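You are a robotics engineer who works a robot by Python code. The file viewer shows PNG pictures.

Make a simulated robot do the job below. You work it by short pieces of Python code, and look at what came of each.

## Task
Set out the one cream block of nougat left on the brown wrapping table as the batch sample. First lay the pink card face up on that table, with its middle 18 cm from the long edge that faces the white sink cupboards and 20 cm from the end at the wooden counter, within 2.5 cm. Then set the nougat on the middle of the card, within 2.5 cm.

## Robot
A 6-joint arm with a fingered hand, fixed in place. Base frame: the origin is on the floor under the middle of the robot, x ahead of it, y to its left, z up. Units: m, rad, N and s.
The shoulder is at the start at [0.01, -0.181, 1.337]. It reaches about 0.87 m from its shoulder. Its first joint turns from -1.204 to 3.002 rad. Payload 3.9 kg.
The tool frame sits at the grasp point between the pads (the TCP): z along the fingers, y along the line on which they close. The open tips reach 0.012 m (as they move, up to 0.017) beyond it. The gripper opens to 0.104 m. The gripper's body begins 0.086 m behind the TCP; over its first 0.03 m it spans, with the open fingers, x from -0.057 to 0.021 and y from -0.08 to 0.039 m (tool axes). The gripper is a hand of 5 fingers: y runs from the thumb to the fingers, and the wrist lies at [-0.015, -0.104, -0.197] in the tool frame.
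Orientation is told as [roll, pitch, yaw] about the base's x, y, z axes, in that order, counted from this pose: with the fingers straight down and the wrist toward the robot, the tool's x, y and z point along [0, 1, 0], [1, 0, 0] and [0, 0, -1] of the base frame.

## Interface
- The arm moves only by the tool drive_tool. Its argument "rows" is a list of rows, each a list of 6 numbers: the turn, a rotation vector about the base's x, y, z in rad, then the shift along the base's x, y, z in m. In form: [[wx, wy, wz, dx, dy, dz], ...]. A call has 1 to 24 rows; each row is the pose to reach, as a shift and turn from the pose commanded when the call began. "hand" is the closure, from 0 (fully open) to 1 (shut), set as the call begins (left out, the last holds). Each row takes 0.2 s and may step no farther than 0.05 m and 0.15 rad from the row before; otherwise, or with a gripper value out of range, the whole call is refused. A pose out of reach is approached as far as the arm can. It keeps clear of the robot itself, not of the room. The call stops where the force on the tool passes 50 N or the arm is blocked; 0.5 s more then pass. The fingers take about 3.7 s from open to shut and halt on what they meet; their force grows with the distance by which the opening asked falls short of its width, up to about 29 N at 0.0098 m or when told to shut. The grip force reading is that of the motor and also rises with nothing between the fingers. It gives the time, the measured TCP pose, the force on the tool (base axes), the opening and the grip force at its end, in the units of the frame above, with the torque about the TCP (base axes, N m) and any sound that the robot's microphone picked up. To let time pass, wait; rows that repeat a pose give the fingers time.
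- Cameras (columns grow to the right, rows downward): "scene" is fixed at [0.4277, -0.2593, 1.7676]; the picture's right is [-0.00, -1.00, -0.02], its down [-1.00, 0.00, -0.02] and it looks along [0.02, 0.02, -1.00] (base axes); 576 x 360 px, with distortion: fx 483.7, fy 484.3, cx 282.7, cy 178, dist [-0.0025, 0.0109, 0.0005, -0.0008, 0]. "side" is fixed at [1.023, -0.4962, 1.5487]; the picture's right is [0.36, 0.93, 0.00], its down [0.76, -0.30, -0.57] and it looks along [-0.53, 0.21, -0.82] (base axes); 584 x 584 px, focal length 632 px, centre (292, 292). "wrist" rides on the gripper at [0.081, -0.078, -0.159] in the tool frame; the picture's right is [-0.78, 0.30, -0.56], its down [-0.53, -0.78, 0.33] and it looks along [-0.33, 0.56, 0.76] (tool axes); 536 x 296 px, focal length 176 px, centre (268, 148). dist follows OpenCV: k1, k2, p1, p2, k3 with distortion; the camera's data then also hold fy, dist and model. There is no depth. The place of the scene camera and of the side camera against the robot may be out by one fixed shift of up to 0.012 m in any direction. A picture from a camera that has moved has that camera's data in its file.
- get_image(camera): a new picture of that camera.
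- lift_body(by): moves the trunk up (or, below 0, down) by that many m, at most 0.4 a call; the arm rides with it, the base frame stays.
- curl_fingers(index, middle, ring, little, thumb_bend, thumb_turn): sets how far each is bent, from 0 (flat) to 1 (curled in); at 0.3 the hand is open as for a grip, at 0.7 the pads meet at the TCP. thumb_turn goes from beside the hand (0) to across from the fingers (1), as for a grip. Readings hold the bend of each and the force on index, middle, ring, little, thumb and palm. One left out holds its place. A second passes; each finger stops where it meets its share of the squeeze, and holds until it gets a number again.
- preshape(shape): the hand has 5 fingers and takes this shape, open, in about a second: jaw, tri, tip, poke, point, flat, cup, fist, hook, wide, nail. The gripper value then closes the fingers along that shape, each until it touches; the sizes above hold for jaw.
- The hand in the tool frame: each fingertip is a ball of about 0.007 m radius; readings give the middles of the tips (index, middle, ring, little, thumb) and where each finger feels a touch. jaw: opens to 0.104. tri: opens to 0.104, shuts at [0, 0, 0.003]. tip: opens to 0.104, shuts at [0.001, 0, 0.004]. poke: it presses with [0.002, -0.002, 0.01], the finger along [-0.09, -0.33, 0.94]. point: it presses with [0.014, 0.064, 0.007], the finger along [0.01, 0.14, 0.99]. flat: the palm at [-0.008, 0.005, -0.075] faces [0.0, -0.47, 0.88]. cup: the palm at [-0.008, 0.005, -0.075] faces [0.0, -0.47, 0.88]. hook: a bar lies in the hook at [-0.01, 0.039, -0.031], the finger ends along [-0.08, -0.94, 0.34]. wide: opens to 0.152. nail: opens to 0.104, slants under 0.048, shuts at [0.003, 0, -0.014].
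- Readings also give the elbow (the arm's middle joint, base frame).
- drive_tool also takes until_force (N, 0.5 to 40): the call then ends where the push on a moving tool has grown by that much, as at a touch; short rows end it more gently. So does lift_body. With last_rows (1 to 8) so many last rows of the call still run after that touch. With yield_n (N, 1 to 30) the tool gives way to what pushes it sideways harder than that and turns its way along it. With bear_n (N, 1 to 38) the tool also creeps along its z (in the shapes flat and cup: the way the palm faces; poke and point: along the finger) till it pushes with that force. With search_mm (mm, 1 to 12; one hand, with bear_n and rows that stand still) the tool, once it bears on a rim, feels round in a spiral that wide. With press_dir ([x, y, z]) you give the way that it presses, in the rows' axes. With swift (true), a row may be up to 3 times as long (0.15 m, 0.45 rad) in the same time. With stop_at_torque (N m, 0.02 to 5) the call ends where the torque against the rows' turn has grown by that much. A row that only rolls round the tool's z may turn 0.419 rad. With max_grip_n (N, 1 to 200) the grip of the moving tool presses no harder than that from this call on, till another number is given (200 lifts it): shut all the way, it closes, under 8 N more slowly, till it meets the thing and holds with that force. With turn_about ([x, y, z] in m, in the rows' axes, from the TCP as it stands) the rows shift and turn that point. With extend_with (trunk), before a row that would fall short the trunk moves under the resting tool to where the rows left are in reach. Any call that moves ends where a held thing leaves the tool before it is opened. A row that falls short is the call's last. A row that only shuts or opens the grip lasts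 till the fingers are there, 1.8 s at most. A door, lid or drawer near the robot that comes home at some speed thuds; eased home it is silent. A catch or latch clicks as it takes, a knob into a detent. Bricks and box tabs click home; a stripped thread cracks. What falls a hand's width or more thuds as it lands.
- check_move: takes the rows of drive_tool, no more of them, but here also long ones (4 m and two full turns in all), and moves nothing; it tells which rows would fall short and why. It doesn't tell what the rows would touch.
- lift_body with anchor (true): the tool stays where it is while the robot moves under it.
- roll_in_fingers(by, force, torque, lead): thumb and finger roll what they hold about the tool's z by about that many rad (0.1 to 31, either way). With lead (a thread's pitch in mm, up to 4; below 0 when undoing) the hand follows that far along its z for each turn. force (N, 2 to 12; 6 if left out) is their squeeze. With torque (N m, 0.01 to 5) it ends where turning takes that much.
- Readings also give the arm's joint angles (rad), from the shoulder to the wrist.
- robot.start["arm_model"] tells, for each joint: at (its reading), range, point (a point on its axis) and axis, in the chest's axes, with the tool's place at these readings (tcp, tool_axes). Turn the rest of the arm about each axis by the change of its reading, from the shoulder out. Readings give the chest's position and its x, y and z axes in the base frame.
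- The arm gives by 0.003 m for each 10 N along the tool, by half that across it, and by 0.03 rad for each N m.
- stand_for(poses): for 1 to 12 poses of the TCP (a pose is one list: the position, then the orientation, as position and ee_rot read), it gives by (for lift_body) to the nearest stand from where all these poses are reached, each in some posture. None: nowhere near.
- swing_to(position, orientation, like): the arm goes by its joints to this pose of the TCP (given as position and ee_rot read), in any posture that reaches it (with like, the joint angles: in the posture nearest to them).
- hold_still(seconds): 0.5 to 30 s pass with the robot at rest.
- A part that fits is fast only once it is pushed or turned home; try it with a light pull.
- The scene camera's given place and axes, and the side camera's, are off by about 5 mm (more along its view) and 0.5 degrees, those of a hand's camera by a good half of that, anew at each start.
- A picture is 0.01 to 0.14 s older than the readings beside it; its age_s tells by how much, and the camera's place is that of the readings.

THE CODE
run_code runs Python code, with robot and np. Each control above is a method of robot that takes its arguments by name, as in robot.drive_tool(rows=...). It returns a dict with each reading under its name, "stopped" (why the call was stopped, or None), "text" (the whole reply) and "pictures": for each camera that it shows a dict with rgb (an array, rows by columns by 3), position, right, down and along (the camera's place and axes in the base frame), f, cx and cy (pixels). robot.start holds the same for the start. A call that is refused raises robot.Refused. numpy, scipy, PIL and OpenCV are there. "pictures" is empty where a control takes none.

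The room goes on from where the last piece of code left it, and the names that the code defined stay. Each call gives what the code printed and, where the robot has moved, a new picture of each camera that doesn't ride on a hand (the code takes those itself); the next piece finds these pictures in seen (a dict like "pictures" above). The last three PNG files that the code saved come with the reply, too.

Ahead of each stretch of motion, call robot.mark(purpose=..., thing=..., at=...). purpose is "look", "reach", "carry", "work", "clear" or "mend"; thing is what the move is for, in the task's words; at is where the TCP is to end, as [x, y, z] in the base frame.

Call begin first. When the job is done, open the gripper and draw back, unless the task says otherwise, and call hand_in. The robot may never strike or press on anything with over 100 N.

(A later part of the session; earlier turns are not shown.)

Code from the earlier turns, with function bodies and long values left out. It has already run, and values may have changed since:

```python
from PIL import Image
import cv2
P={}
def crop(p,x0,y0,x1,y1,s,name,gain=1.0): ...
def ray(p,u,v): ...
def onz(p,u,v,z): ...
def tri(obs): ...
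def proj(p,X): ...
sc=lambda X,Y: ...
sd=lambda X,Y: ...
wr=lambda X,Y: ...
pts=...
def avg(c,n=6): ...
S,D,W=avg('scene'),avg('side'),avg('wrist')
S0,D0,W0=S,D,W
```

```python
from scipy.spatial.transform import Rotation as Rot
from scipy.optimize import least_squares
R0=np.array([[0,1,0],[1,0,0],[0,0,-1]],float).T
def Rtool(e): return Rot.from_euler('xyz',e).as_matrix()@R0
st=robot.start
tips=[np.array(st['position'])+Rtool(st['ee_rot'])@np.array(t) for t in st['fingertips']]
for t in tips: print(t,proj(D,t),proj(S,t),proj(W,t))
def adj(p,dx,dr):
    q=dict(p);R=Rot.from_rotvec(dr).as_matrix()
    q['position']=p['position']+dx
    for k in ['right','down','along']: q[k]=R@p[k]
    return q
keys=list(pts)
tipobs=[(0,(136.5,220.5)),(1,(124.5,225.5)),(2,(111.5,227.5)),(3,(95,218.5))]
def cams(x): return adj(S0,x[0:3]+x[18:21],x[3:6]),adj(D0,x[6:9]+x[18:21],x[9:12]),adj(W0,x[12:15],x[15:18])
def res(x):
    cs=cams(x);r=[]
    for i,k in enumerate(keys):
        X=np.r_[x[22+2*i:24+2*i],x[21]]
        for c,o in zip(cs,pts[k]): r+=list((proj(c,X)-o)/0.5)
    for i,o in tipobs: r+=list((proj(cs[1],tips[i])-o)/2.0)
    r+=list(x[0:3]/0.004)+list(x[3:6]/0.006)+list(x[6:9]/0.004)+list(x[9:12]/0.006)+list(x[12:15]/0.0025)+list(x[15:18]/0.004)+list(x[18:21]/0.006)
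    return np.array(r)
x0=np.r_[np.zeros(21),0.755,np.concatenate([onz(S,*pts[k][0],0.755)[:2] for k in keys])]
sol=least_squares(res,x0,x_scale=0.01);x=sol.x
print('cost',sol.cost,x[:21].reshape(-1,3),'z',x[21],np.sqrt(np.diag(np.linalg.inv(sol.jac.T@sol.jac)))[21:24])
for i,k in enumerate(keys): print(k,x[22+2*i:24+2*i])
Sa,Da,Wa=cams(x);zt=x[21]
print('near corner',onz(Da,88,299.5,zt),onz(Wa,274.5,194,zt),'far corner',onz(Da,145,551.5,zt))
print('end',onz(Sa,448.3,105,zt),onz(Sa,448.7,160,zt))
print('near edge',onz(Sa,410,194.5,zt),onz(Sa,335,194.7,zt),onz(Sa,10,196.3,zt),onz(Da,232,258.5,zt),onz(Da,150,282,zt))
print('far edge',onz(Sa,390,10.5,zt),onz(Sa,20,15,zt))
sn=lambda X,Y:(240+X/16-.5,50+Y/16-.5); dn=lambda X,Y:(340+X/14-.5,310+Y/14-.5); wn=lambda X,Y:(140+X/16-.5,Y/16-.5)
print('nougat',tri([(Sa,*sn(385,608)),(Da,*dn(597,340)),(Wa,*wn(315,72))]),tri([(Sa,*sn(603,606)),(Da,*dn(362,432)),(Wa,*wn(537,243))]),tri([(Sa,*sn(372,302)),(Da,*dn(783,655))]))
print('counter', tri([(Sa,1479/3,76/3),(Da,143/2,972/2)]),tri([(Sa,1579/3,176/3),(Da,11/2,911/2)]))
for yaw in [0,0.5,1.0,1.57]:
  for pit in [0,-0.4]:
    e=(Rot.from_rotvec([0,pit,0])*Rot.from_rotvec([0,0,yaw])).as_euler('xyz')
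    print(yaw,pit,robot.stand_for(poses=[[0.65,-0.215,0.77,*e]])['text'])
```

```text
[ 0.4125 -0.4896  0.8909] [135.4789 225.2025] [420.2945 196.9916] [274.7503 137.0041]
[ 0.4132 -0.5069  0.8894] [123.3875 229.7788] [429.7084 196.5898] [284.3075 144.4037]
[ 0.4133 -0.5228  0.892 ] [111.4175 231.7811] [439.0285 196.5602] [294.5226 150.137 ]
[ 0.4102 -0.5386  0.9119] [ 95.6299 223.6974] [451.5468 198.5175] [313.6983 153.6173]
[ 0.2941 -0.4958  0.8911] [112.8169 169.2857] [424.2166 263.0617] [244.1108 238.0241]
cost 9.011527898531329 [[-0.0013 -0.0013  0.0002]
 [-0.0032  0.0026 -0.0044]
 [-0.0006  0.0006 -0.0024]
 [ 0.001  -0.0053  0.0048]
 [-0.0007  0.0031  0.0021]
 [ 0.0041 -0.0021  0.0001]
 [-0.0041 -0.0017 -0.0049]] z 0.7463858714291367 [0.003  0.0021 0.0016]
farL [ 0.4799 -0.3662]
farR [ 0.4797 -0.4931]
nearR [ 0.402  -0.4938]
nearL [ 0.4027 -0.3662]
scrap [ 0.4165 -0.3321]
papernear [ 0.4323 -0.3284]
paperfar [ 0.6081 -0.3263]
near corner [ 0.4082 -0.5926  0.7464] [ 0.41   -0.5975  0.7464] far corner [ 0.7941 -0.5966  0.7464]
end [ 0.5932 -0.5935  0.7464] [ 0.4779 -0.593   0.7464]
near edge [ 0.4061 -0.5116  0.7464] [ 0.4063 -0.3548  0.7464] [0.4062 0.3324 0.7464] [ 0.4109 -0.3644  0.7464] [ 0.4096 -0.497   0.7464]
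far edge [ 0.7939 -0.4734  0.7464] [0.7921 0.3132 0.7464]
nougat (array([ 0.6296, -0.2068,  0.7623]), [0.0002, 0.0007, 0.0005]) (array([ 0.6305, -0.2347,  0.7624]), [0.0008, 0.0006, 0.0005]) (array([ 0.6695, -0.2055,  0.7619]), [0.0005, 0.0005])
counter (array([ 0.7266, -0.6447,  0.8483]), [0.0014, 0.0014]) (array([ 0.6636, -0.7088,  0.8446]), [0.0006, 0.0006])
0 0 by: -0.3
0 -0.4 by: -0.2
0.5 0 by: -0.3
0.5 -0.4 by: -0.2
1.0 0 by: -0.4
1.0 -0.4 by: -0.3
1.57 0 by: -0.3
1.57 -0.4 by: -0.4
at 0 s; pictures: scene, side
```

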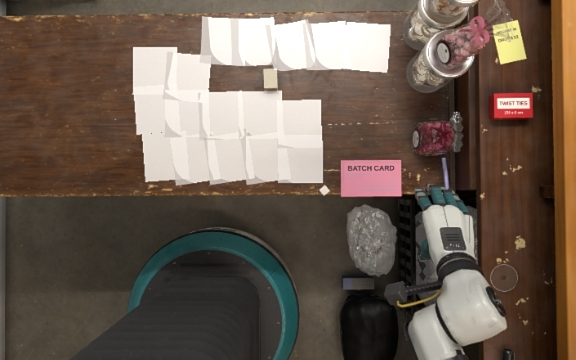

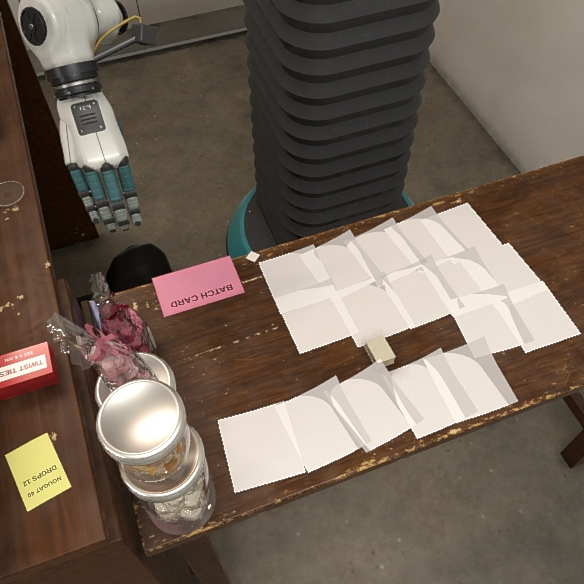

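```python
AM=st['arm_model'];q0=np.array(AM['at']);rng=np.array(AM['range']);PT=np.array(AM['point']);AX=np.array(AM['axis'])
def fk(q):
    R=np.eye(3);t=np.zeros(3);ps=[]
    for i in range(7):
        ps.append(R@PT[i]+t)
        if i==2: continue
        Ri=Rot.from_rotvec(AX[i]/np.linalg.norm(AX[i])*(q[i]-q0[i])).as_matrix()
        t=R@(PT[i]-Ri@PT[i])+t;R=R@Ri
    return R@np.array(AM['tcp'])+t,R@np.array(AM['tool_axes']).T,np.array(ps)
idx=[0,1,3,4,5,6]
def ik(p,Rt,cp,cR,qi):
    def f(z):
        q=np.zeros(7);q[idx]=z;a,b,_=fk(q)
        return np.r_[cp+cR@a-p,0.2*Rot.from_matrix(cR@b@Rt.T).as_rotvec()]
    s=least_squares(f,np.clip(np.array(qi)[idx],rng[idx,0]+1e-3,rng[idx,1]-1e-3),bounds=(rng[idx,0],rng[idx,1]))
    q=np.zeros(7);q[idx]=s.x
    return q,np.linalg.norm(s.fun),(cR@fk(q)[2].T).T+cp
cp0=np.array(st['chest position']);cR0=np.array(st['chest axes']).T
def ori(yaw,pit=0,rol=0): return (Rot.from_rotvec([rol,0,0])*Rot.from_rotvec([0,pit,0])*Rot.from_rotvec([0,0,yaw]))
for name,p,os_ in [('card',[0.441,-0.43,0.76],[(0,0)]),('goal',[0.587,-0.396,0.76],[(0,0),(0,-0.4),(0.5,-0.4)]),('noug',[0.65,-0.22,0.76],[(0,0),(1.57,0),(1.57,-0.3),(1.57,-0.6)])]:
    for o in os_:
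        for dz in [0,-0.1,-0.2,-0.3,-0.4]:
            q,e,ps=ik(np.array(p),ori(*o).as_matrix()@R0,cp0+[0,0,dz],cR0,q0)
            print(name,o,dz,round(e,4),q.round(2),ps[3].round(2))
        print('   ',robot.stand_for(poses=[[*p,*ori(*o).as_euler('xyz')]])['text'])
p0=np.array(st['position'])
print(robot.check_move(rows=[[0,0,0,*(np.array([0.441,-0.43,0.76])-p0)],[0,0,0,*(np.array([0.587,-0.396,0.76])-p0)],[0,0,1.57,*(np.array([0.65,-0.22,0.76])-p0)]])['text'])
```

```text
card (0, 0) 0 0.0 [ 0.06  0.48  0.    1.3   0.6  -0.75 -0.18] [ 0.06 -0.33  1.05]
card (0, 0) -0.1 0.0 [-0.03  0.64  0.    1.65  0.61 -0.95  0.06] [ 0.03 -0.38  0.97]
card (0, 0) -0.2 0.0 [-0.07  0.89  0.    1.89  0.73 -1.07  0.28] [ 0.02 -0.44  0.93]
card (0, 0) -0.3 0.0 [-0.31  1.53  0.    2.05  0.97 -0.77  0.72] [ 0.03 -0.51  1.02]
card (0, 0) -0.4 0.0068 [ 0.08  1.47  0.    2.08  1.2  -1.15  0.56] [ 0.04 -0.51  0.91]
    by: -0.1
goal (0, 0) 0 0.0041 [ 0.81  0.28  0.    0.28  0.58 -0.51 -0.57] [ 0.26 -0.27  1.14]
goal (0, 0) -0.1 0.0 [ 0.54  0.34  0.    1.04  0.41 -0.97 -0.21] [ 0.19 -0.29  0.98]
goal (0, 0) -0.2 0.0 [ 0.55  0.4   0.    1.33  0.42 -1.25 -0.1 ] [ 0.19 -0.31  0.89]
goal (0, 0) -0.3 0.003 [-0.99  2.44  0.    1.47  0.51  0.06  1.94] [ 0.24 -0.39  1.15]
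goal (0, 0) -0.4 0.0082 [-0.71  2.57  0.    1.68  1.84 -0.12  0.73] [ 0.21 -0.36  1.13]
    by: -0.3
goal (0, -0.4) 0 0.0 [ 0.47  0.34  0.    0.73  1.19 -0.31 -0.98] [ 0.18 -0.29  1.07]
goal (0, -0.4) -0.1 0.0 [ 0.28  0.38  0.    1.24  0.58 -0.51 -0.25] [ 0.12 -0.3   0.95]
goal (0, -0.4) -0.2 0.0 [ 0.26  0.47  0.    1.54  0.49 -0.75 -0.02] [ 0.11 -0.33  0.86]
goal (0, -0.4) -0.3 0.0 [ 0.33  0.57  0.    1.73  0.51 -0.99  0.1 ] [ 0.13 -0.36  0.78]
goal (0, -0.4) -0.4 0.0049 [-0.69  2.23  0.    1.57 -0.77 -0.17  3.  ] [ 0.16 -0.44  1.07]
    by: -0.2
goal (0.5, -0.4) 0 0.0115 [ 0.68  0.42  0.    0.38  1.55 -0.66 -1.81] [ 0.22 -0.32  1.12]
goal (0.5, -0.4) -0.1 0.0 [ 0.4   0.49  0.    1.11  1.16 -0.76 -1.1 ] [ 0.15 -0.34  0.98]
goal (0.5, -0.4) -0.2 0.0 [ 0.35  0.59  0.    1.44  1.03 -0.89 -0.76] [ 0.13 -0.36  0.89]
goal (0.5, -0.4) -0.3 0.0 [ 0.41  0.69  0.    1.62  1.01 -1.05 -0.55] [ 0.14 -0.39  0.81]
goal (0.5, -0.4) -0.4 0.0 [-0.69  2.31  0.    1.73  1.6   0.27  0.26] [ 0.17 -0.43  1.09]
    by: -0.3
noug (0, 0) 0 0.0178 [ 0.85 -0.02  0.    0.18 -0.05 -0.35  0.05] [ 0.28 -0.18  1.14]
noug (0, 0) -0.1 0.0 [ 0.69 -0.01  0.    0.83 -0.02 -0.88  0.01] [ 0.24 -0.18  1.  ]
noug (0, 0) -0.2 0.0 [ 0.7  -0.02  0.    1.15 -0.02 -1.2   0.01] [ 0.25 -0.18  0.9 ]
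noug (0, 0) -0.3 0.1025 [-0.9   2.57  0.    1.7  -0.39 -0.28  3.  ] [ 0.25 -0.36  1.19]
noug (0, 0) -0.4 0.088 [-0.71  2.57  0.    1.7   0.07  0.    2.56] [ 0.21 -0.36  1.13]
    by: -0.3
noug (1.57, 0) 0 0.0895 [ 0.92  0.1   0.    0.31  0.7  -1.06 -1.9 ] [ 0.29 -0.21  1.16]
noug (1.57, 0) -0.1 0.1922 [-1.15  2.57  0.    1.61  0.99  0.57  0.15] [ 0.27 -0.36  1.32]
noug (1.57, 0) -0.2 0.1404 [-1.15  2.57  0.    1.46  0.86  0.74  0.36] [ 0.27 -0.36  1.22]
noug (1.57, 0) -0.3 0.1146 [-1.11  2.57  0.    1.32  0.75  0.93  0.57] [ 0.27 -0.36  1.13]
noug (1.57, 0) -0.4 0.1059 [-0.95  2.57  0.    1.3   0.63  1.    0.76] [ 0.25 -0.36  1.07]
    by: -0.3
noug (1.57, -0.3) 0 0.0587 [ 0.88  0.11  0.    0.32  0.82 -0.95 -2.12] [ 0.28 -0.22  1.15]
noug (1.57, -0.3) -0.1 0.1779 [-1.15  2.57  0.    1.65  1.18  0.57 -0.18] [ 0.27 -0.36  1.32]
noug (1.57, -0.3) -0.2 0.1204 [-1.15  2.57  0.    1.51  1.05  0.72  0.02] [ 0.27 -0.36  1.22]
noug (1.57, -0.3) -0.3 0.091 [-1.07  2.57  0.    1.43  0.9   0.82  0.24] [ 0.27 -0.36  1.14]
noug (1.57, -0.3) -0.4 0.0788 [-0.89  2.57  0.    1.44  0.75  0.84  0.46] [ 0.24 -0.36  1.09]
    by: -0.4
noug (1.57, -0.6) 0 0.0357 [ 0.83  0.14  0.    0.35  1.03 -0.85 -2.41] [ 0.27 -0.23  1.14]
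noug (1.57, -0.6) -0.1 0.1724 [-1.15  2.57  0.    1.7   1.4   0.62 -0.54] [ 0.27 -0.36  1.32]
noug (1.57, -0.6) -0.2 0.1099 [-1.15  2.57  0.    1.59  1.28  0.73 -0.37] [ 0.27 -0.36  1.22]
noug (1.57, -0.6) -0.3 0.076 [-1.06  2.57  0.    1.53  1.14  0.78 -0.17] [ 0.27 -0.36  1.15]
noug (1.57, -0.6) -0.4 0.0587 [-0.86  2.57  0.    1.57  0.98  0.73  0.06] [ 0.24 -0.36  1.09]
    by: -0.3
would fall short: row 2, 3 (row 2: the arm is stretched; short by 0.005 m and 0.0 rad; the last pose is in reach with the trunk moved by -0.25 m; with extend_with the robot looks for a place from which the rows are in reach)
fingertips at the last pose, as now bent (base frame): [[0.644, -0.162, 0.759], [0.661, -0.161, 0.758], [0.678, -0.161, 0.762], [0.693, -0.163, 0.781], [0.65, -0.279, 0.76]]
at 0 s; pictures: scene, side
```

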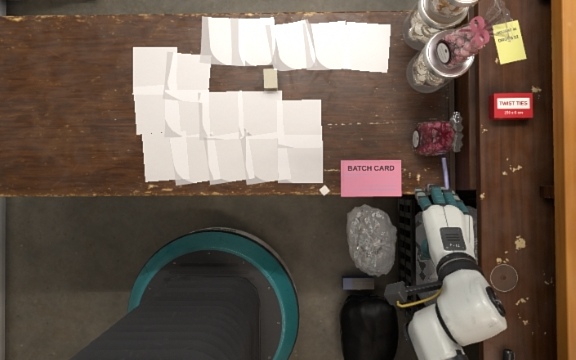

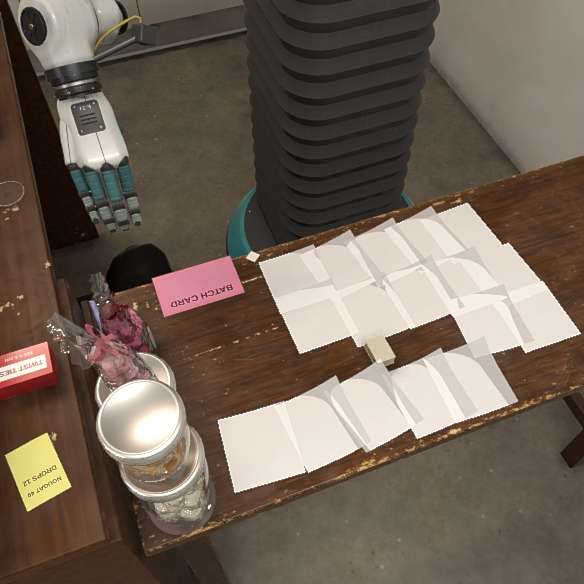

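```python
qs=np.array([0.8,0.3,0,0.8,0.7,-1.1,-1.3])
for o in [(1.57,0),(1.57,-0.3),(1.57,-0.5),(1.57,-0.7),(-1.57,0),(-1.57,-0.3)]:
    for dz in [-0.1,-0.15,-0.2,-0.25,-0.3,-0.4]:
        q,e,ps=ik(np.array([0.65,-0.22,0.76]),ori(*o).as_matrix()@R0,cp0+[0,0,dz],cR0,qs if o[0]>0 else qs*[1,-.5,1,1,-1,1,-1])
        print(o,dz,round(e,4),q.round(2),ps[3].round(2))
for X in [0.65,0.7,0.75,0.8,0.85,0.9,1.0,1.1]:
    print(X,robot.stand_for(poses=[[X,-0.22,0.76,0,0,0]])['text'],'|',robot.check_move(rows=[[0,0,0,*(np.array([X,-0.22,0.76])-p0)]])['text'].split('\n')[0])
```

```text
(1.57, 0) -0.1 0.0562 [ 1.06  0.12  0.    0.31  0.68 -1.28 -1.81] [ 0.31 -0.22  1.1 ]
(1.57, 0) -0.15 0.0436 [ 1.13  0.13  0.    0.31  0.68 -1.39 -1.77] [ 0.32 -0.22  1.07]
(1.57, 0) -0.2 0.0335 [ 1.21  0.13  0.    0.31  0.67 -1.49 -1.72] [ 0.33 -0.22  1.05]
(1.57, 0) -0.25 0.0259 [ 1.28  0.14  0.    0.31  0.67 -1.58 -1.68] [ 0.33 -0.23  1.02]
(1.57, 0) -0.3 0.0207 [ 1.36  0.14  0.    0.32  0.67 -1.66 -1.63] [ 0.34 -0.23  1.  ]
(1.57, 0) -0.4 0.0179 [ 1.51  0.14  0.    0.32  0.67 -1.79 -1.54] [ 0.34 -0.23  0.95]
(1.57, -0.3) -0.1 0.0218 [ 1.03  0.14  0.    0.32  0.79 -1.18 -2.02] [ 0.31 -0.23  1.09]
(1.57, -0.3) -0.15 0.0078 [ 1.1   0.15  0.    0.32  0.77 -1.29 -1.96] [ 0.31 -0.23  1.07]
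(1.57, -0.3) -0.2 0.0 [ 1.06  0.16  0.    0.57  0.76 -1.46 -1.82] [ 0.31 -0.23  1.  ]
(1.57, -0.3) -0.25 0.0 [ 1.03  0.17  0.    0.79  0.77 -1.6  -1.69] [ 0.3  -0.24  0.94]
(1.57, -0.3) -0.3 0.0 [ 1.06  0.17  0.    0.9   0.78 -1.71 -1.6 ] [ 0.31 -0.24  0.9 ]
(1.57, -0.3) -0.4 0.0 [ 1.19  0.18  0.    0.96  0.79 -1.86 -1.48] [ 0.32 -0.24  0.84]
(1.57, -0.5) -0.1 0.0019 [ 0.99  0.16  0.    0.34  0.91 -1.11 -2.19] [ 0.3  -0.23  1.08]
(1.57, -0.5) -0.15 0.0 [ 0.83  0.17  0.    0.81  0.85 -1.31 -1.93] [ 0.27 -0.24  0.99]
(1.57, -0.5) -0.2 0.0 [ 0.81  0.18  0.    1.01  0.83 -1.43 -1.8 ] [ 0.26 -0.24  0.93]
(1.57, -0.5) -0.25 0.0 [ 0.83  0.19  0.    1.13  0.83 -1.53 -1.7 ] [ 0.27 -0.25  0.89]
(1.57, -0.5) -0.3 0.0 [ 0.87  0.2   0.    1.21  0.83 -1.63 -1.62] [ 0.28 -0.25  0.85]
(1.57, -0.5) -0.4 0.0 [ 1.02  0.21  0.    1.27  0.85 -1.79 -1.49] [ 0.3  -0.25  0.79]
(1.57, -0.7) -0.1 0.0 [ 0.71  0.18  0.    0.82  0.98 -1.09 -2.17] [ 0.24 -0.24  1.01]
(1.57, -0.7) -0.15 0.0 [ 0.65  0.2   0.    1.06  0.93 -1.2  -2.  ] [ 0.23 -0.25  0.95]
(1.57, -0.7) -0.2 0.0 [ 0.65  0.21  0.    1.22  0.9  -1.3  -1.87] [ 0.23 -0.25  0.9 ]
(1.57, -0.7) -0.25 0.0 [ 0.68  0.22  0.    1.33  0.89 -1.4  -1.77] [ 0.23 -0.25  0.85]
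(1.57, -0.7) -0.3 0.0 [ 0.72  0.23  0.    1.41  0.88 -1.49 -1.68] [ 0.24 -0.26  0.82]
(1.57, -0.7) -0.4 0.0 [ 0.87  0.24  0.    1.48  0.89 -1.65 -1.54] [ 0.27 -0.26  0.75]
(-1.57, 0) -0.1 0.0362 [ 1.05 -0.16  0.    0.05 -0.77 -1.17  2.02] [ 0.31 -0.13  1.1 ]
(-1.57, 0) -0.15 0.0225 [ 1.12 -0.17  0.    0.05 -0.74 -1.28  1.96] [ 0.32 -0.13  1.07]
(-1.57, 0) -0.2 0.0116 [ 1.2  -0.17  0.    0.06 -0.71 -1.39  1.91] [ 0.32 -0.12  1.05]
(-1.57, 0) -0.25 0.0034 [ 1.28 -0.18  0.    0.06 -0.69 -1.48  1.86] [ 0.33 -0.12  1.02]
(-1.57, 0) -0.3 0.0 [ 1.26 -0.18  0.    0.26 -0.69 -1.64  1.74] [ 0.33 -0.12  0.97]
(-1.57, 0) -0.4 0.0 [ 1.36 -0.19  0.    0.37 -0.7  -1.81  1.61] [ 0.33 -0.12  0.9 ]
(-1.57, -0.3) -0.1 0.0041 [ 1.   -0.16  0.    0.03 -0.92 -1.05  2.28] [ 0.3  -0.13  1.09]
(-1.57, -0.3) -0.15 0.0 [ 0.86 -0.18  0.    0.48 -0.84 -1.27  2.03] [ 0.28 -0.12  1.  ]
(-1.57, -0.3) -0.2 0.0 [ 0.84 -0.19  0.    0.69 -0.82 -1.4   1.89] [ 0.27 -0.12  0.94]
(-1.57, -0.3) -0.25 0.0 [ 0.86 -0.21  0.    0.82 -0.82 -1.51  1.79] [ 0.27 -0.11  0.9 ]
(-1.57, -0.3) -0.3 0.0 [ 0.91 -0.21  0.    0.9  -0.81 -1.61  1.71] [ 0.28 -0.11  0.86]
(-1.57, -0.3) -0.4 0.0 [ 1.06 -0.22  0.    0.96 -0.82 -1.77  1.58] [ 0.3  -0.11  0.8 ]
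0.65 by: -0.3 | would fall short: row 1 (row 1: the arm is stretched; short by 0.025 m and 0.0 rad; the last pose is in reach with the trunk moved by -0.1 m; with extend_with the robot looks for a place from which the rows are in reach)
0.7 by: -0.3 | would fall short: row 1 (row 1: the arm is stretched; short by 0.082 m and 0.0 rad; the last pose is in reach with the trunk moved by -0.2 m; with extend_with the robot looks for a place from which the rows are in reach)
0.75 by: -0.4 | would fall short: row 1 (row 1: the arm is stretched; short by 0.137 m and 0.0 rad; the last pose is in reach with the trunk moved by -0.25 m; with extend_with the robot looks for a place from which the rows are in reach)
0.8 by: -0.4 | would fall short: row 1 (row 1: the arm is stretched; short by 0.189 m and 0.0 rad; the last pose is in reach with the trunk moved by -0.35 m; with extend_with the robot looks for a place from which the rows are in reach)
0.85 by: None | would fall short: row 1 (row 1: the arm is stretched; short by 0.242 m and 0.0 rad; the last pose is in reach with the trunk moved by -0.4 m; with extend_with the robot looks for a place from which the rows are in reach)
0.9 by: None | would fall short: row 1 (row 1: the arm is stretched; short by 0.295 m and 0.0 rad; no clear posture reaches the last pose from here; with extend_with the robot looks for a place from which the rows are in reach)
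1.0 by: None | would fall short: row 1 (row 1: the arm is stretched; short by 0.396 m and 0.0 rad; no clear posture reaches the last pose from here; with extend_with the robot looks for a place from which the rows are in reach)
1.1 by: None | would fall short: row 1 (row 1: the arm is stretched; short by 0.497 m and 0.0 rad; no clear posture reaches the last pose from here; with extend_with the robot looks for a place from which the rows are in reach)
at 0 s; pictures: scene, side
```

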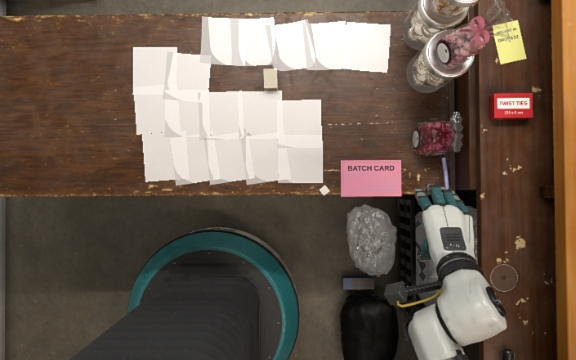

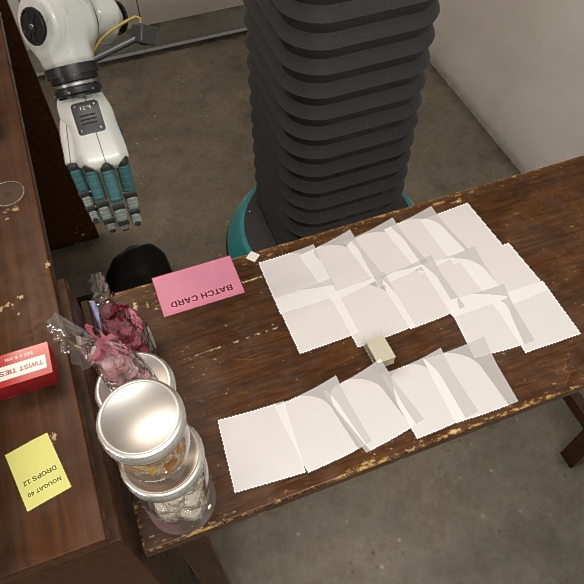

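```python
last=st
def show(r,full=False):
    global last
    last=r
    print(r['text'] if full else {k:r.get(k) for k in ['stopped','t','position','ee_rot','ft_force','width','gripper_force','finger forces']})
def path_rows(way,Rg=None,n=None,v=0.03,w=0.1,rot_span=(0,1)):
    p=np.array(last['position']);Rc=Rot.from_euler('xyz',last['ee_rot'])
    rv=np.zeros(3) if Rg is None else (Rg*Rc.inv()).as_rotvec()
    C=np.array([p]+[np.array(a,float) for a in way])
    def bez(t):
        Q=C.copy()
        while len(Q)>1: Q=(1-t)*Q[:-1]+t*Q[1:]
        return Q[0]
    T=np.linspace(0,1,200);B=np.array([bez(t) for t in T]);L=np.r_[0,np.cumsum(np.linalg.norm(np.diff(B,axis=0),axis=1))]
    if n is None: n=int(min(24,max(3,np.ceil(1.5*max(L[-1]/v,np.linalg.norm(rv)/w/(rot_span[1]-rot_span[0]))))))
    rows=[]
    for i in range(1,n+1):
        u=i/n;s=3*u*u-2*u**3
        ur=np.clip((u-rot_span[0])/(rot_span[1]-rot_span[0]),0,1);sr=3*ur*ur-2*ur**3
        rows.append([*(rv*sr),*(bez(np.interp(s*L[-1],L,T))-p)])
    return [[float(a) for a in r] for r in rows]
robot.mark(purpose='reach',thing='pink card',at=[0.443,-0.429,0.763])
r=robot.lift_body(by=-0.09);show(r,True)
if not r['stopped']:
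    rows=path_rows([[0.43,-0.44,0.803],[0.443,-0.429,0.782]],ori(0),n=12)
    r=robot.drive_tool(rows=rows,hand=0.68);show(r,True)
W1=avg('wrist',3);crop(W1,100,30,400,270,4,'w.png',1.2)
```

```text
t: 1.7
position: [0.358, -0.4966, 0.803]
ee_rot: [-0.003, -0.002, 0.002]
ft_force: [-0.6, 0.5, -0.3]
ft_torque: [-0.07, -0.07, 0.0]
width: 0.1038
gripper_force: 0.0
shape: jaw
bend: [0.3, 0.3, 0.3, 0.3, 0.3, 0.97]
finger forces: [0.0, 0.0, 0.1, 0.1, 0.1, 0.0]
fingertips: [[0.0061, 0.0584, 0.0022], [-0.0112, 0.0591, 0.0037], [-0.0271, 0.0592, 0.001], [-0.0429, 0.0561, -0.0189], [-0.0001, -0.06, 0.002]]
joint angles: [-0.911, 1.534, 0.0, 1.627, -0.33, -0.063, 1.859]
elbow: [0.0257, -0.5128, 1.2119]
trunk travel left (down, up): [-0.349, 0.108]
chest position: [-0.0209, -0.0056, 1.2465]
chest axes: [[0.9995, 0.0002, -0.0324], [-0.0001, 1.0, 0.0042], [0.0324, -0.0042, 0.9995]]
t: 2.8
position: [0.3571, -0.4955, 0.803]
ee_rot: [0.002, -0.001, 0.003]
ft_force: [-0.5, 0.1, 0.3]
ft_torque: [-0.02, 0.02, 0.01]
width: 0.0425
gripper_force: 0.0
shape: jaw
bend: [0.55, 0.55, 0.55, 0.54, 0.5, 1.0]
finger forces: [0.0, 0.0, 0.0, 0.0, 0.1, 0.1]
fingertips: [[0.0063, 0.0266, 0.0032], [-0.0114, 0.0276, 0.0039], [-0.0273, 0.027, -0.0004], [-0.0422, 0.0302, -0.0121], [-0.0002, -0.0285, 0.0024]]
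joint angles: [-0.911, 1.538, 0.0, 1.627, -0.339, -0.058, 1.874]
elbow: [0.0269, -0.5111, 1.213]
out of reach, approached as far as the arm can: row 2 (row 2: the arm can't take that pose from this posture; short by 0.007 m and 0.0 rad)
joints allow a turn about the tool's z of: [1.396, 0.0]
trunk travel left (down, up): [-0.349, 0.108]
chest position: [-0.0213, -0.0057, 1.2462]
chest axes: [[0.9995, 0.0001, -0.0322], [0.0, 1.0, 0.0043], [0.0322, -0.0043, 0.9995]]
at 3 s; pictures: scene, side, w.png
```

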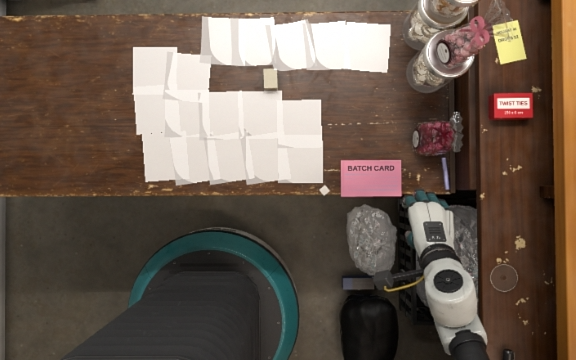

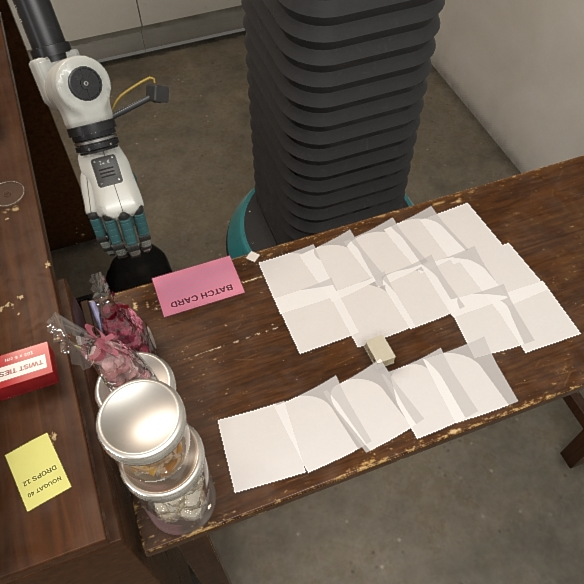

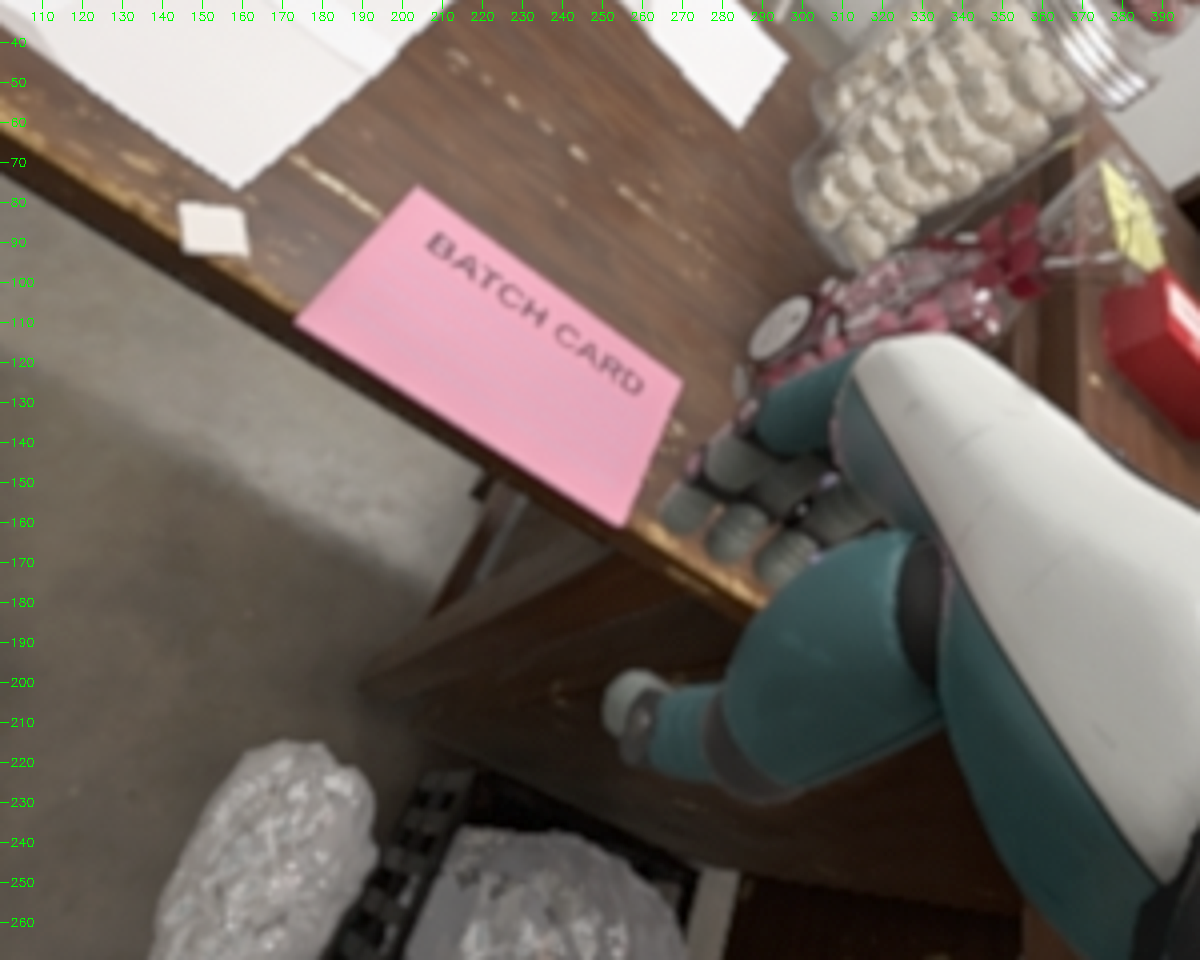

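```python
def chest(): return np.array(last['chest position']),np.array(last['chest axes']).T
cp,cR=chest();qc=np.array(last['joint angles'])
print(cp+cR@fk(qc)[0],last['position'])
def sweep(qa,qb):
    tp=np.array(last['fingertips'])
    for s in np.linspace(0,1,11):
        a,b,ps=fk(qa+(qb-qa)*s);a=cp+cR@a;b=cR@b;ps=(cR@ps.T).T+cp
        T=a+tp@b.T
        print(round(s,1),a.round(3),Rot.from_matrix(b@R0.T).as_euler('xyz').round(2),'tipz',T[:,2].min().round(3),'elb',ps[3].round(2),'wr',ps[5].round(2))
for z in [0.79,0.81]:
    q,e,ps=ik(np.array([0.443,-0.429,z]),R0,cp,cR,[-0.03,0.64,0,1.65,0.61,-0.95,0.06]);print(q,e);sweep(qc,q)
print(robot.check_move(rows=[[0,0,0,*(np.array([0.443,-0.429,0.79])-last['position'])]])['text'])
def cond(q):
    a,b,_=fk(q);J=[]
    for i in idx:
        d=q.copy();d[i]+=1e-5;a2,b2,_=fk(d);J.append(np.r_[(a2-a),0.2*Rot.from_matrix(b2@b.T).as_rotvec()]/1e-5)
    J=np.array(J).T;return np.linalg.svd(J)[1][-1]*np.sign(np.linalg.det(J))
print(cond(q0),cond(qc))
for s in np.linspace(0,1,5):
    p=np.array([0.443,-0.429,0.76])*(1-s)+s*np.array([0.589,-0.397,0.76])
    q,e,ps=ik(p,R0,cp,cR,q);print(p,q.round(2),round(e,4),cond(q))
```

```text
[ 0.3578 -0.4912  0.8071] [0.3571, -0.4955, 0.803]
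[-0.0507  0.7054  0.      1.7353  0.6253 -0.9716  0.129 ] 3.7951130044996086e-12
0.0 [ 0.358 -0.491  0.807] [-0. -0.  0.] tipz 0.803 elb [ 0.03 -0.51  1.22] wr [ 0.25 -0.51  1.  ]
0.1 [ 0.377 -0.515  0.821] [-0.06 -0.1  -0.05] tipz 0.816 elb [ 0.01 -0.51  1.2 ] wr [ 0.25 -0.51  1.01]
0.2 [ 0.388 -0.536  0.831] [-0.11 -0.16 -0.11] tipz 0.824 elb [-0.01 -0.51  1.18] wr [ 0.25 -0.52  1.01]
0.3 [ 0.395 -0.553  0.836] [-0.15 -0.2  -0.16] tipz 0.828 elb [-0.02 -0.5   1.16] wr [ 0.26 -0.52  1.01]
0.4 [ 0.397 -0.563  0.835] [-0.17 -0.21 -0.21] tipz 0.827 elb [-0.02 -0.49  1.13] wr [ 0.26 -0.51  1.01]
0.5 [ 0.398 -0.565  0.829] [-0.18 -0.2  -0.24] tipz 0.822 elb [-0.03 -0.48  1.11] wr [ 0.27 -0.51  1.  ]
0.6 [ 0.401 -0.557  0.82 ] [-0.17 -0.16 -0.26] tipz 0.813 elb [-0.02 -0.47  1.08] wr [ 0.28 -0.5   1.  ]
0.7 [ 0.405 -0.539  0.808] [-0.15 -0.11 -0.25] tipz 0.803 elb [-0.02 -0.45  1.06] wr [ 0.29 -0.49  0.99]
0.8 [ 0.414 -0.511  0.798] [-0.11 -0.06 -0.2 ] tipz 0.794 elb [-0.01 -0.43  1.03] wr [ 0.3  -0.48  0.99]
0.9 [ 0.427 -0.474  0.791] [-0.06 -0.02 -0.12] tipz 0.788 elb [ 0.01 -0.42  1.01] wr [ 0.32 -0.46  0.99]
1.0 [ 0.443 -0.429  0.79 ] [-0.  0.  0.] tipz 0.786 elb [ 0.03 -0.4   0.99] wr [ 0.34 -0.44  0.99]
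[-0.0615  0.754   0.      1.7874  0.6456 -0.9974  0.1761] 2.502040017511445e-09
0.0 [ 0.358 -0.491  0.807] [-0. -0.  0.] tipz 0.803 elb [ 0.03 -0.51  1.22] wr [ 0.25 -0.51  1.  ]
0.1 [ 0.378 -0.512  0.822] [-0.06 -0.1  -0.05] tipz 0.817 elb [ 0.01 -0.51  1.2 ] wr [ 0.25 -0.51  1.01]
0.2 [ 0.391 -0.532  0.834] [-0.1  -0.16 -0.11] tipz 0.827 elb [-0.   -0.51  1.18] wr [ 0.26 -0.51  1.01]
0.3 [ 0.398 -0.547  0.84 ] [-0.14 -0.2  -0.16] tipz 0.832 elb [-0.01 -0.5   1.16] wr [ 0.26 -0.51  1.01]
0.4 [ 0.402 -0.557  0.841] [-0.16 -0.21 -0.21] tipz 0.833 elb [-0.02 -0.49  1.14] wr [ 0.26 -0.51  1.01]
0.5 [ 0.404 -0.558  0.838] [-0.17 -0.2  -0.24] tipz 0.83 elb [-0.02 -0.48  1.11] wr [ 0.27 -0.51  1.01]
0.6 [ 0.406 -0.55   0.831] [-0.16 -0.16 -0.26] tipz 0.824 elb [-0.02 -0.47  1.09] wr [ 0.28 -0.5   1.01]
0.7 [ 0.41  -0.533  0.822] [-0.14 -0.12 -0.25] tipz 0.816 elb [-0.01 -0.46  1.06] wr [ 0.29 -0.49  1.01]
0.8 [ 0.418 -0.506  0.814] [-0.11 -0.07 -0.2 ] tipz 0.81 elb [-0.   -0.44  1.04] wr [ 0.3  -0.48  1.  ]
0.9 [ 0.429 -0.471  0.809] [-0.06 -0.02 -0.12] tipz 0.806 elb [ 0.01 -0.43  1.02] wr [ 0.32 -0.46  1.  ]
1.0 [ 0.443 -0.429  0.81 ] [-0.  0.  0.] tipz 0.806 elb [ 0.03 -0.41  1.  ] wr [ 0.34 -0.44  1.01]
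would fall short: row 1 (row 1: the arm can't take that pose from this posture; short by 0.108 m and 0.0 rad; another posture of the arm reaches the last pose; with extend_with the robot looks for a place from which the rows are in reach)
fingertips at the last pose, as now bent (base frame): [[0.467, -0.422, 0.788], [0.467, -0.439, 0.788], [0.468, -0.455, 0.792], [0.469, -0.47, 0.804], [0.414, -0.428, 0.789]]
-0.016334107407308316 -0.0014334220500416908
[ 0.443 -0.429  0.76 ] [-0.03  0.64  0.    1.65  0.6  -0.93  0.06] 0.0 -0.08153094439126436
[ 0.4795 -0.421   0.76  ] [ 0.12  0.55  0.    1.54  0.56 -0.98 -0.02] 0.0 -0.08547702751167455
[ 0.516 -0.413  0.76 ] [ 0.25  0.47  0.    1.41  0.51 -1.   -0.09] 0.0 -0.08713854539413989
[ 0.5525 -0.405   0.76  ] [ 0.39  0.4   0.    1.25  0.46 -0.99 -0.15] 0.0 -0.08542104866349691
[ 0.589 -0.397  0.76 ] [ 0.54  0.34  0.    1.06  0.42 -0.95 -0.2 ] 0.0 -0.07741315928409169
at 3 s; pictures: scene, side
```

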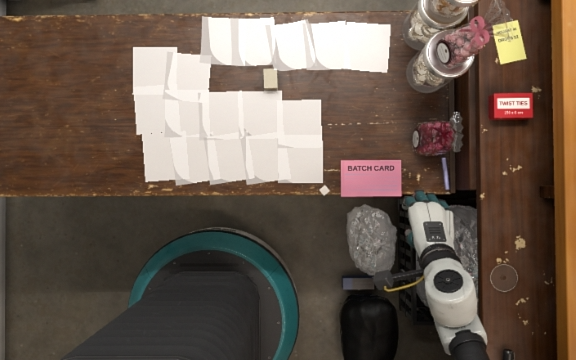

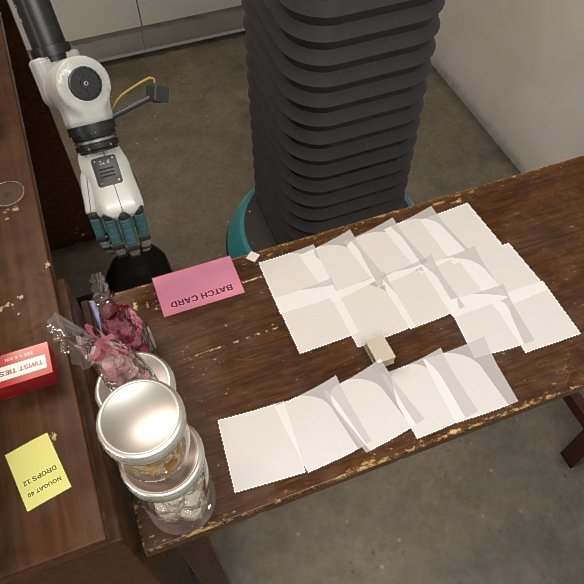

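```python
print('counter edge',onz(Sa,479,150,0.846),onz(Sa,479,200,0.846),onz(Sa,482,330,0.846))
pa=cp+cR@fk(qc)[0];off=np.array(last['position'])-pa
pg=np.array([0.443,-0.429,0.785])-off
qg,e,_=ik(pg,R0,cp,cR,[-0.03,0.64,0,1.65,0.61,-0.95,0.06])
N=10
def unpack(z):
    Q=np.zeros((N+1,7));Q[0]=qc;Q[-1]=qg;Q[1:-1,idx]=z.reshape(N-1,6);return Q
def f(z):
    Q=unpack(z);r=list(np.diff(Q,axis=0).ravel())+list(2*np.diff(Q,2,axis=0).ravel())
    u=(pg-pa)/np.linalg.norm(pg-pa);Ps=[pa]
    for i in range(1,N):
        a,b,_=fk(Q[i]);a=cp+cR@a;d=a-pa;Ps.append(a)
        r+=list(10*(d-u*(d@u)))+list(0.3*Rot.from_matrix(cR@b@R0.T).as_rotvec())
        r.append(30*max(0,cond(Q[i])+min(0.035,0.012*i)))
    r+=list(8*np.diff(np.array(Ps+[pg]),axis=0).ravel())
    return np.array(r)
z0=np.array([qc+(qg-qc)*i/N for i in range(1,N)])[:,idx].ravel()
s=least_squares(f,z0,max_nfev=25);Q=unpack(s.x)
for q in Q:
    a,b,ps=fk(q);print(q.round(2),(cp+cR@a+off).round(3),Rot.from_matrix(cR@b@R0.T).as_euler('xyz').round(2),round(cond(q),4),(cp+cR@ps[3]).round(2))
```

```text
counter edge [ 0.491  -0.6177  0.846 ] [ 0.3968 -0.6165  0.846 ] [ 0.1539 -0.619   0.846 ]
[-0.91  1.54  0.    1.63 -0.34 -0.06  1.87] [ 0.357 -0.496  0.803] [-0. -0.  0.] -0.0014 [ 0.03 -0.51  1.22]
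[-0.78  1.3   0.    1.71 -0.21 -0.22  1.66] [ 0.361 -0.494  0.803] [ 0.05 -0.13 -0.17] -0.0049 [-0.03 -0.5   1.16]
[-0.67  1.12  0.    1.77 -0.09 -0.36  1.44] [ 0.368 -0.488  0.8  ] [ 0.08 -0.19 -0.29] -0.0193 [-0.05 -0.48  1.12]
[-0.57  1.    0.    1.81  0.02 -0.47  1.24] [ 0.377 -0.48   0.798] [ 0.07 -0.2  -0.33] -0.0339 [-0.06 -0.46  1.08]
[-0.49  0.92  0.    1.83  0.11 -0.56  1.04] [ 0.386 -0.473  0.797] [ 0.05 -0.19 -0.32] -0.0461 [-0.05 -0.45  1.06]
[-0.41  0.87  0.    1.84  0.2  -0.64  0.86] [ 0.395 -0.466  0.795] [ 0.02 -0.17 -0.28] -0.0565 [-0.05 -0.43  1.04]
[-0.34  0.82  0.    1.84  0.29 -0.71  0.7 ] [ 0.404 -0.459  0.793] [-0.   -0.14 -0.24] -0.0656 [-0.03 -0.42  1.03]
[-0.27  0.78  0.    1.83  0.37 -0.78  0.54] [ 0.414 -0.452  0.791] [-0.01 -0.11 -0.19] -0.0734 [-0.02 -0.42  1.01]
[-0.19  0.75  0.    1.81  0.45 -0.85  0.4 ] [ 0.423 -0.444  0.789] [-0.01 -0.07 -0.13] -0.0798 [-0.01 -0.41  1.  ]
[-0.12  0.72  0.    1.78  0.53 -0.91  0.26] [ 0.433 -0.437  0.787] [-0.01 -0.03 -0.07] -0.0819 [ 0.01 -0.4   1.  ]
[-0.05  0.69  0.    1.74  0.61 -0.98  0.13] [ 0.443 -0.429  0.785] [-0.  0.  0.] -0.083 [ 0.03 -0.39  0.99]
at 3 s; pictures: none, as the robot has not moved
```

```python
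from scipy.interpolate import CubicSpline
cs=CubicSpline(np.arange(N+1),Q)
ss=[0.3,0.7,1.2,1.8,2.5,3.3,4.2,5.2,6.2,7.2,8.2,9.0,9.6,10]
Rc=Rot.from_euler('xyz',last['ee_rot']);rows=[]
for s_ in ss:
    a,b,_=fk(cs(s_))
    rows.append([float(v) for v in [*(Rot.from_matrix(cR@b@R0.T)*Rc.inv()).as_rotvec(),*(cp+cR@a-pa)]])
print(np.array(rows).round(3))
ck=robot.check_move(rows=rows);print(ck['text'])
if 'would fall short: row' not in ck['text']:
    robot.mark(purpose='reach',thing='pink card',at=[0.443,-0.429,0.758])
    r=robot.drive_tool(rows=rows,hand=0.68);show(r,True)
    W2=avg('wrist',3);crop(W2,100,30,400,270,4,'w.png',1.2)
```

```text
[[ 0.013 -0.048 -0.055  0.001  0.     0.   ]
 [ 0.029 -0.103 -0.125  0.002  0.001 -0.   ]
 [ 0.042 -0.155 -0.202  0.005  0.002 -0.001]
 [ 0.05  -0.194 -0.272  0.009  0.006 -0.003]
 [ 0.046 -0.212 -0.317  0.015  0.011 -0.004]
 [ 0.03  -0.21  -0.328  0.022  0.017 -0.006]
 [ 0.009 -0.193 -0.312  0.031  0.024 -0.007]
 [-0.01  -0.165 -0.277  0.04   0.031 -0.008]
 [-0.021 -0.132 -0.233  0.049  0.038 -0.01 ]
 [-0.024 -0.097 -0.182  0.058  0.045 -0.012]
 [-0.02  -0.061 -0.125  0.068  0.053 -0.014]
 [-0.014 -0.033 -0.074  0.076  0.059 -0.016]
 [-0.007 -0.012 -0.033  0.082  0.063 -0.017]
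 [-0.002  0.001 -0.003  0.086  0.067 -0.018]]
every row is in reach
fingertips at the last pose, as now bent (base frame): [[0.467, -0.422, 0.783], [0.467, -0.439, 0.783], [0.468, -0.455, 0.787], [0.469, -0.47, 0.799], [0.414, -0.428, 0.784]]
t: 6.9
position: [0.4416, -0.4271, 0.7873]
ee_rot: [-0.002, -0.002, 0.0]
ft_force: [1.1, 0.4, -0.7]
ft_torque: [-0.01, 0.0, 0.05]
width: 0.0326
gripper_force: 0.0
shape: jaw
bend: [0.57, 0.57, 0.57, 0.57, 0.57, 1.0]
finger forces: [0.0, 0.0, 0.0, 0.0, 0.0, 0.1]
fingertips: [[0.0066, 0.0237, 0.0038], [-0.0111, 0.024, 0.0035], [-0.0273, 0.0252, 0.0002], [-0.0424, 0.0277, -0.0118], [0.0002, -0.0256, 0.0035]]
joint angles: [-0.058, 0.695, 0.0, 1.752, 0.602, -0.977, 0.14]
elbow: [0.0241, -0.3916, 0.9914]
joints allow a turn about the tool's z of: [2.443, -2.094]
trunk travel left (down, up): [-0.349, 0.108]
chest position: [-0.0222, -0.0043, 1.2438]
chest axes: [[0.9995, 0.0001, -0.0324], [0.0, 1.0, 0.0035], [0.0324, -0.0035, 0.9995]]
at 7 s; pictures: scene, side, w.png
```

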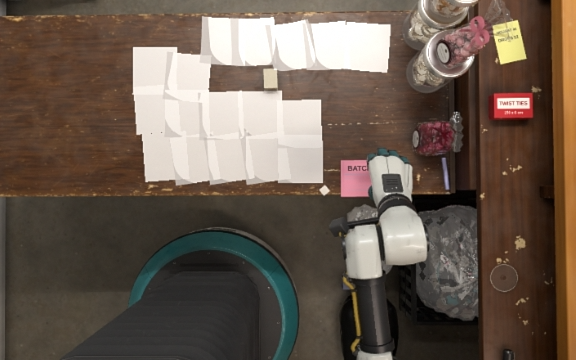

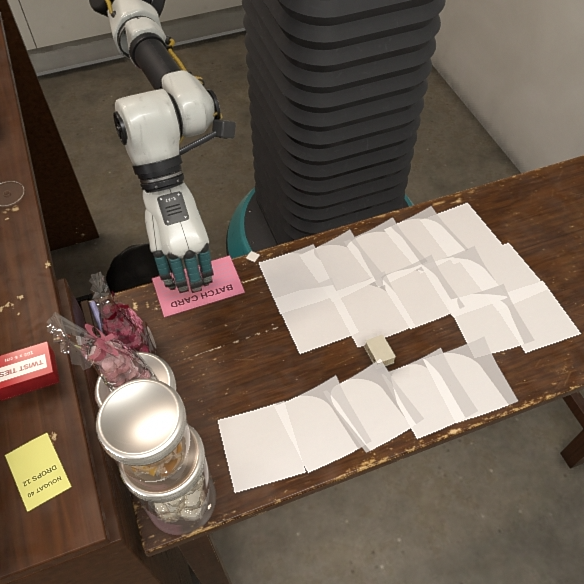

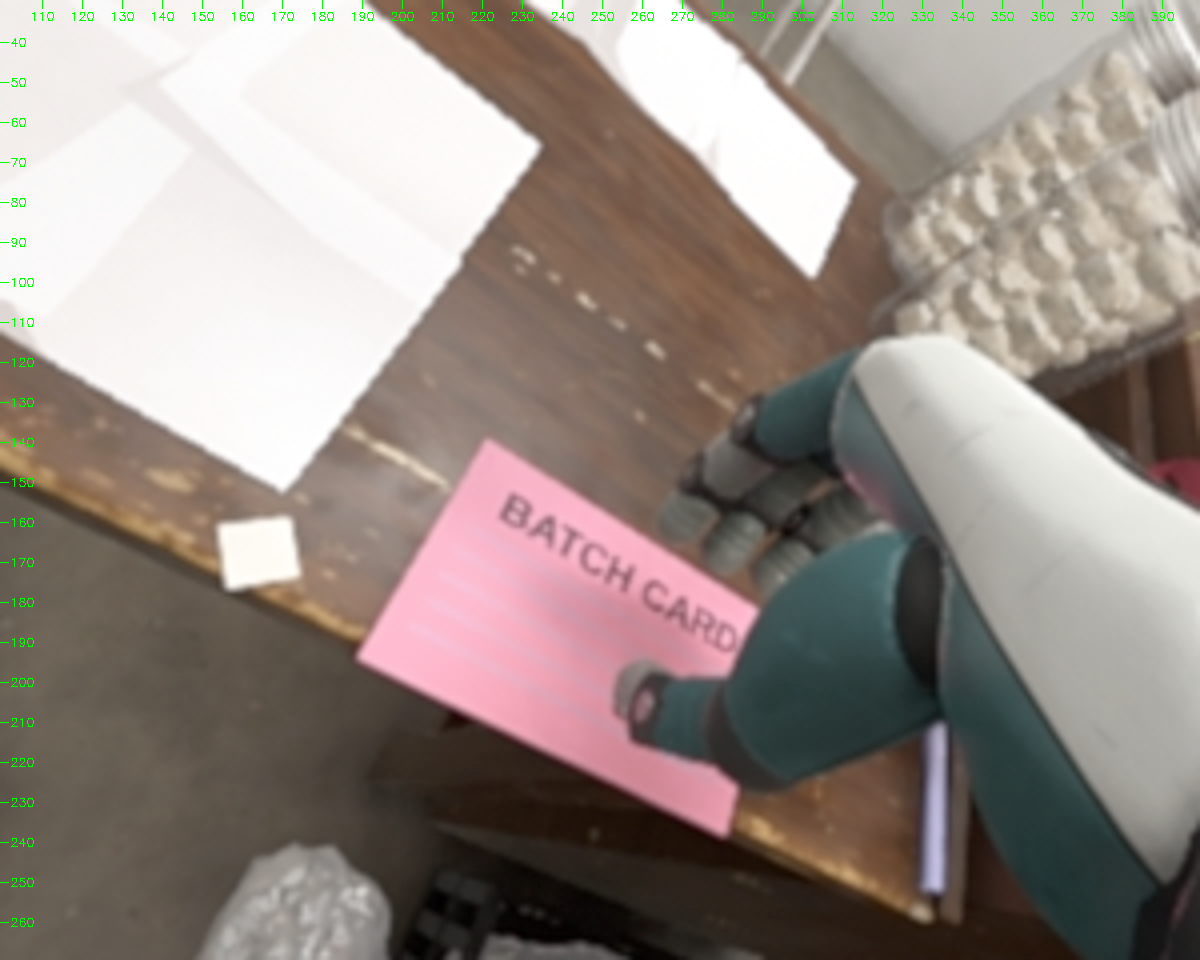

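```python
w4=lambda X,Y:(100+X/4-.5,30+Y/4-.5)
W2a=adj(W2,x[12:15],x[15:18]);W1a=adj(W1,x[12:15],x[15:18])
o2={'farL':w4(486,437),'nearL':w4(355,658),'nearR':w4(727,839),'papernear':w4(283,494),'paperfar':w4(543,146),'scrap':w4(258,553)}
for k,v in o2.items(): print(k,onz(W2,*v,zt),onz(W2a,*v,zt))
print('corner',onz(W2a,938,922,zt))
c=(onz(W2a,*o2['farL'],zt)+onz(W2a,*o2['nearR'],zt))/2;print('centre',c)
if np.linalg.norm(c[:2]-[0.441,-0.43])<0.006:
    d=np.array([0.4435,-0.429])-last['position'][:2]
    rows=[[0,0,0,*(d*min(1,i/3)),-0.005*i] for i in range(1,5)]+[[0,0,0,*d,-0.02-0.002*i] for i in range(1,12)]
    r=robot.drive_tool(rows=np.array(rows).tolist(),until_force=2.5);show(r,True)
    W3=avg('wrist',3);crop(W3,100,30,400,270,4,'w.png',1.2)
```

```text
farL [ 0.4806 -0.3677  0.7464] [ 0.4816 -0.364   0.7464]
nearL [ 0.4041 -0.3678  0.7464] [ 0.4042 -0.3641  0.7464]
nearR [ 0.4039 -0.4965  0.7464] [ 0.4039 -0.4937  0.7464]
papernear [ 0.4327 -0.3304  0.7464] [ 0.4332 -0.3263  0.7464]
paperfar [ 0.6083 -0.3285  0.7464] [ 0.6112 -0.3243  0.7464]
scrap [ 0.4164 -0.3341  0.7464] [ 0.4167 -0.33    0.7464]
corner [ -2.7168 -10.3986   0.7464]
centre [ 0.4427 -0.4288  0.7464]
t: 9.9
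position: [0.444, -0.4305, 0.7545]
ee_rot: [0.0, -0.002, -0.002]
ft_force: [-0.1, -0.9, -0.1]
ft_torque: [0.0, -0.04, 0.0]
width: 0.0322
gripper_force: 0.1
shape: jaw
bend: [0.57, 0.57, 0.57, 0.57, 0.58, 1.0]
finger forces: [0.7, 0.0, 0.0, 0.0, 0.4, 0.1]
fingertips: [[0.0066, 0.0237, 0.0038], [-0.0111, 0.024, 0.0035], [-0.0273, 0.0252, 0.0002], [-0.0424, 0.0277, -0.0118], [-0.0001, -0.0241, 0.0037]]
touch: [[0.0111, 0.0251, 0.0119], -, -, -, [0.0044, -0.0288, 0.0119]]
joint angles: [-0.03, 0.63, 0.0, 1.649, 0.586, -0.923, 0.059]
elbow: [0.0332, -0.3737, 0.9749]
joints allow a turn about the tool's z of: [2.967, -1.745]
trunk travel left (down, up): [-0.349, 0.108]
chest position: [-0.0221, -0.0044, 1.2438]
chest axes: [[0.9995, 0.0001, -0.0326], [0.0, 1.0, 0.0035], [0.0326, -0.0035, 0.9995]]
stopped in row 12: the force on the tool changed by as much as was asked; the commanded pose now lies on the row's line, as far along as the tool got
at 10 s; pictures: scene, side, w.png
```

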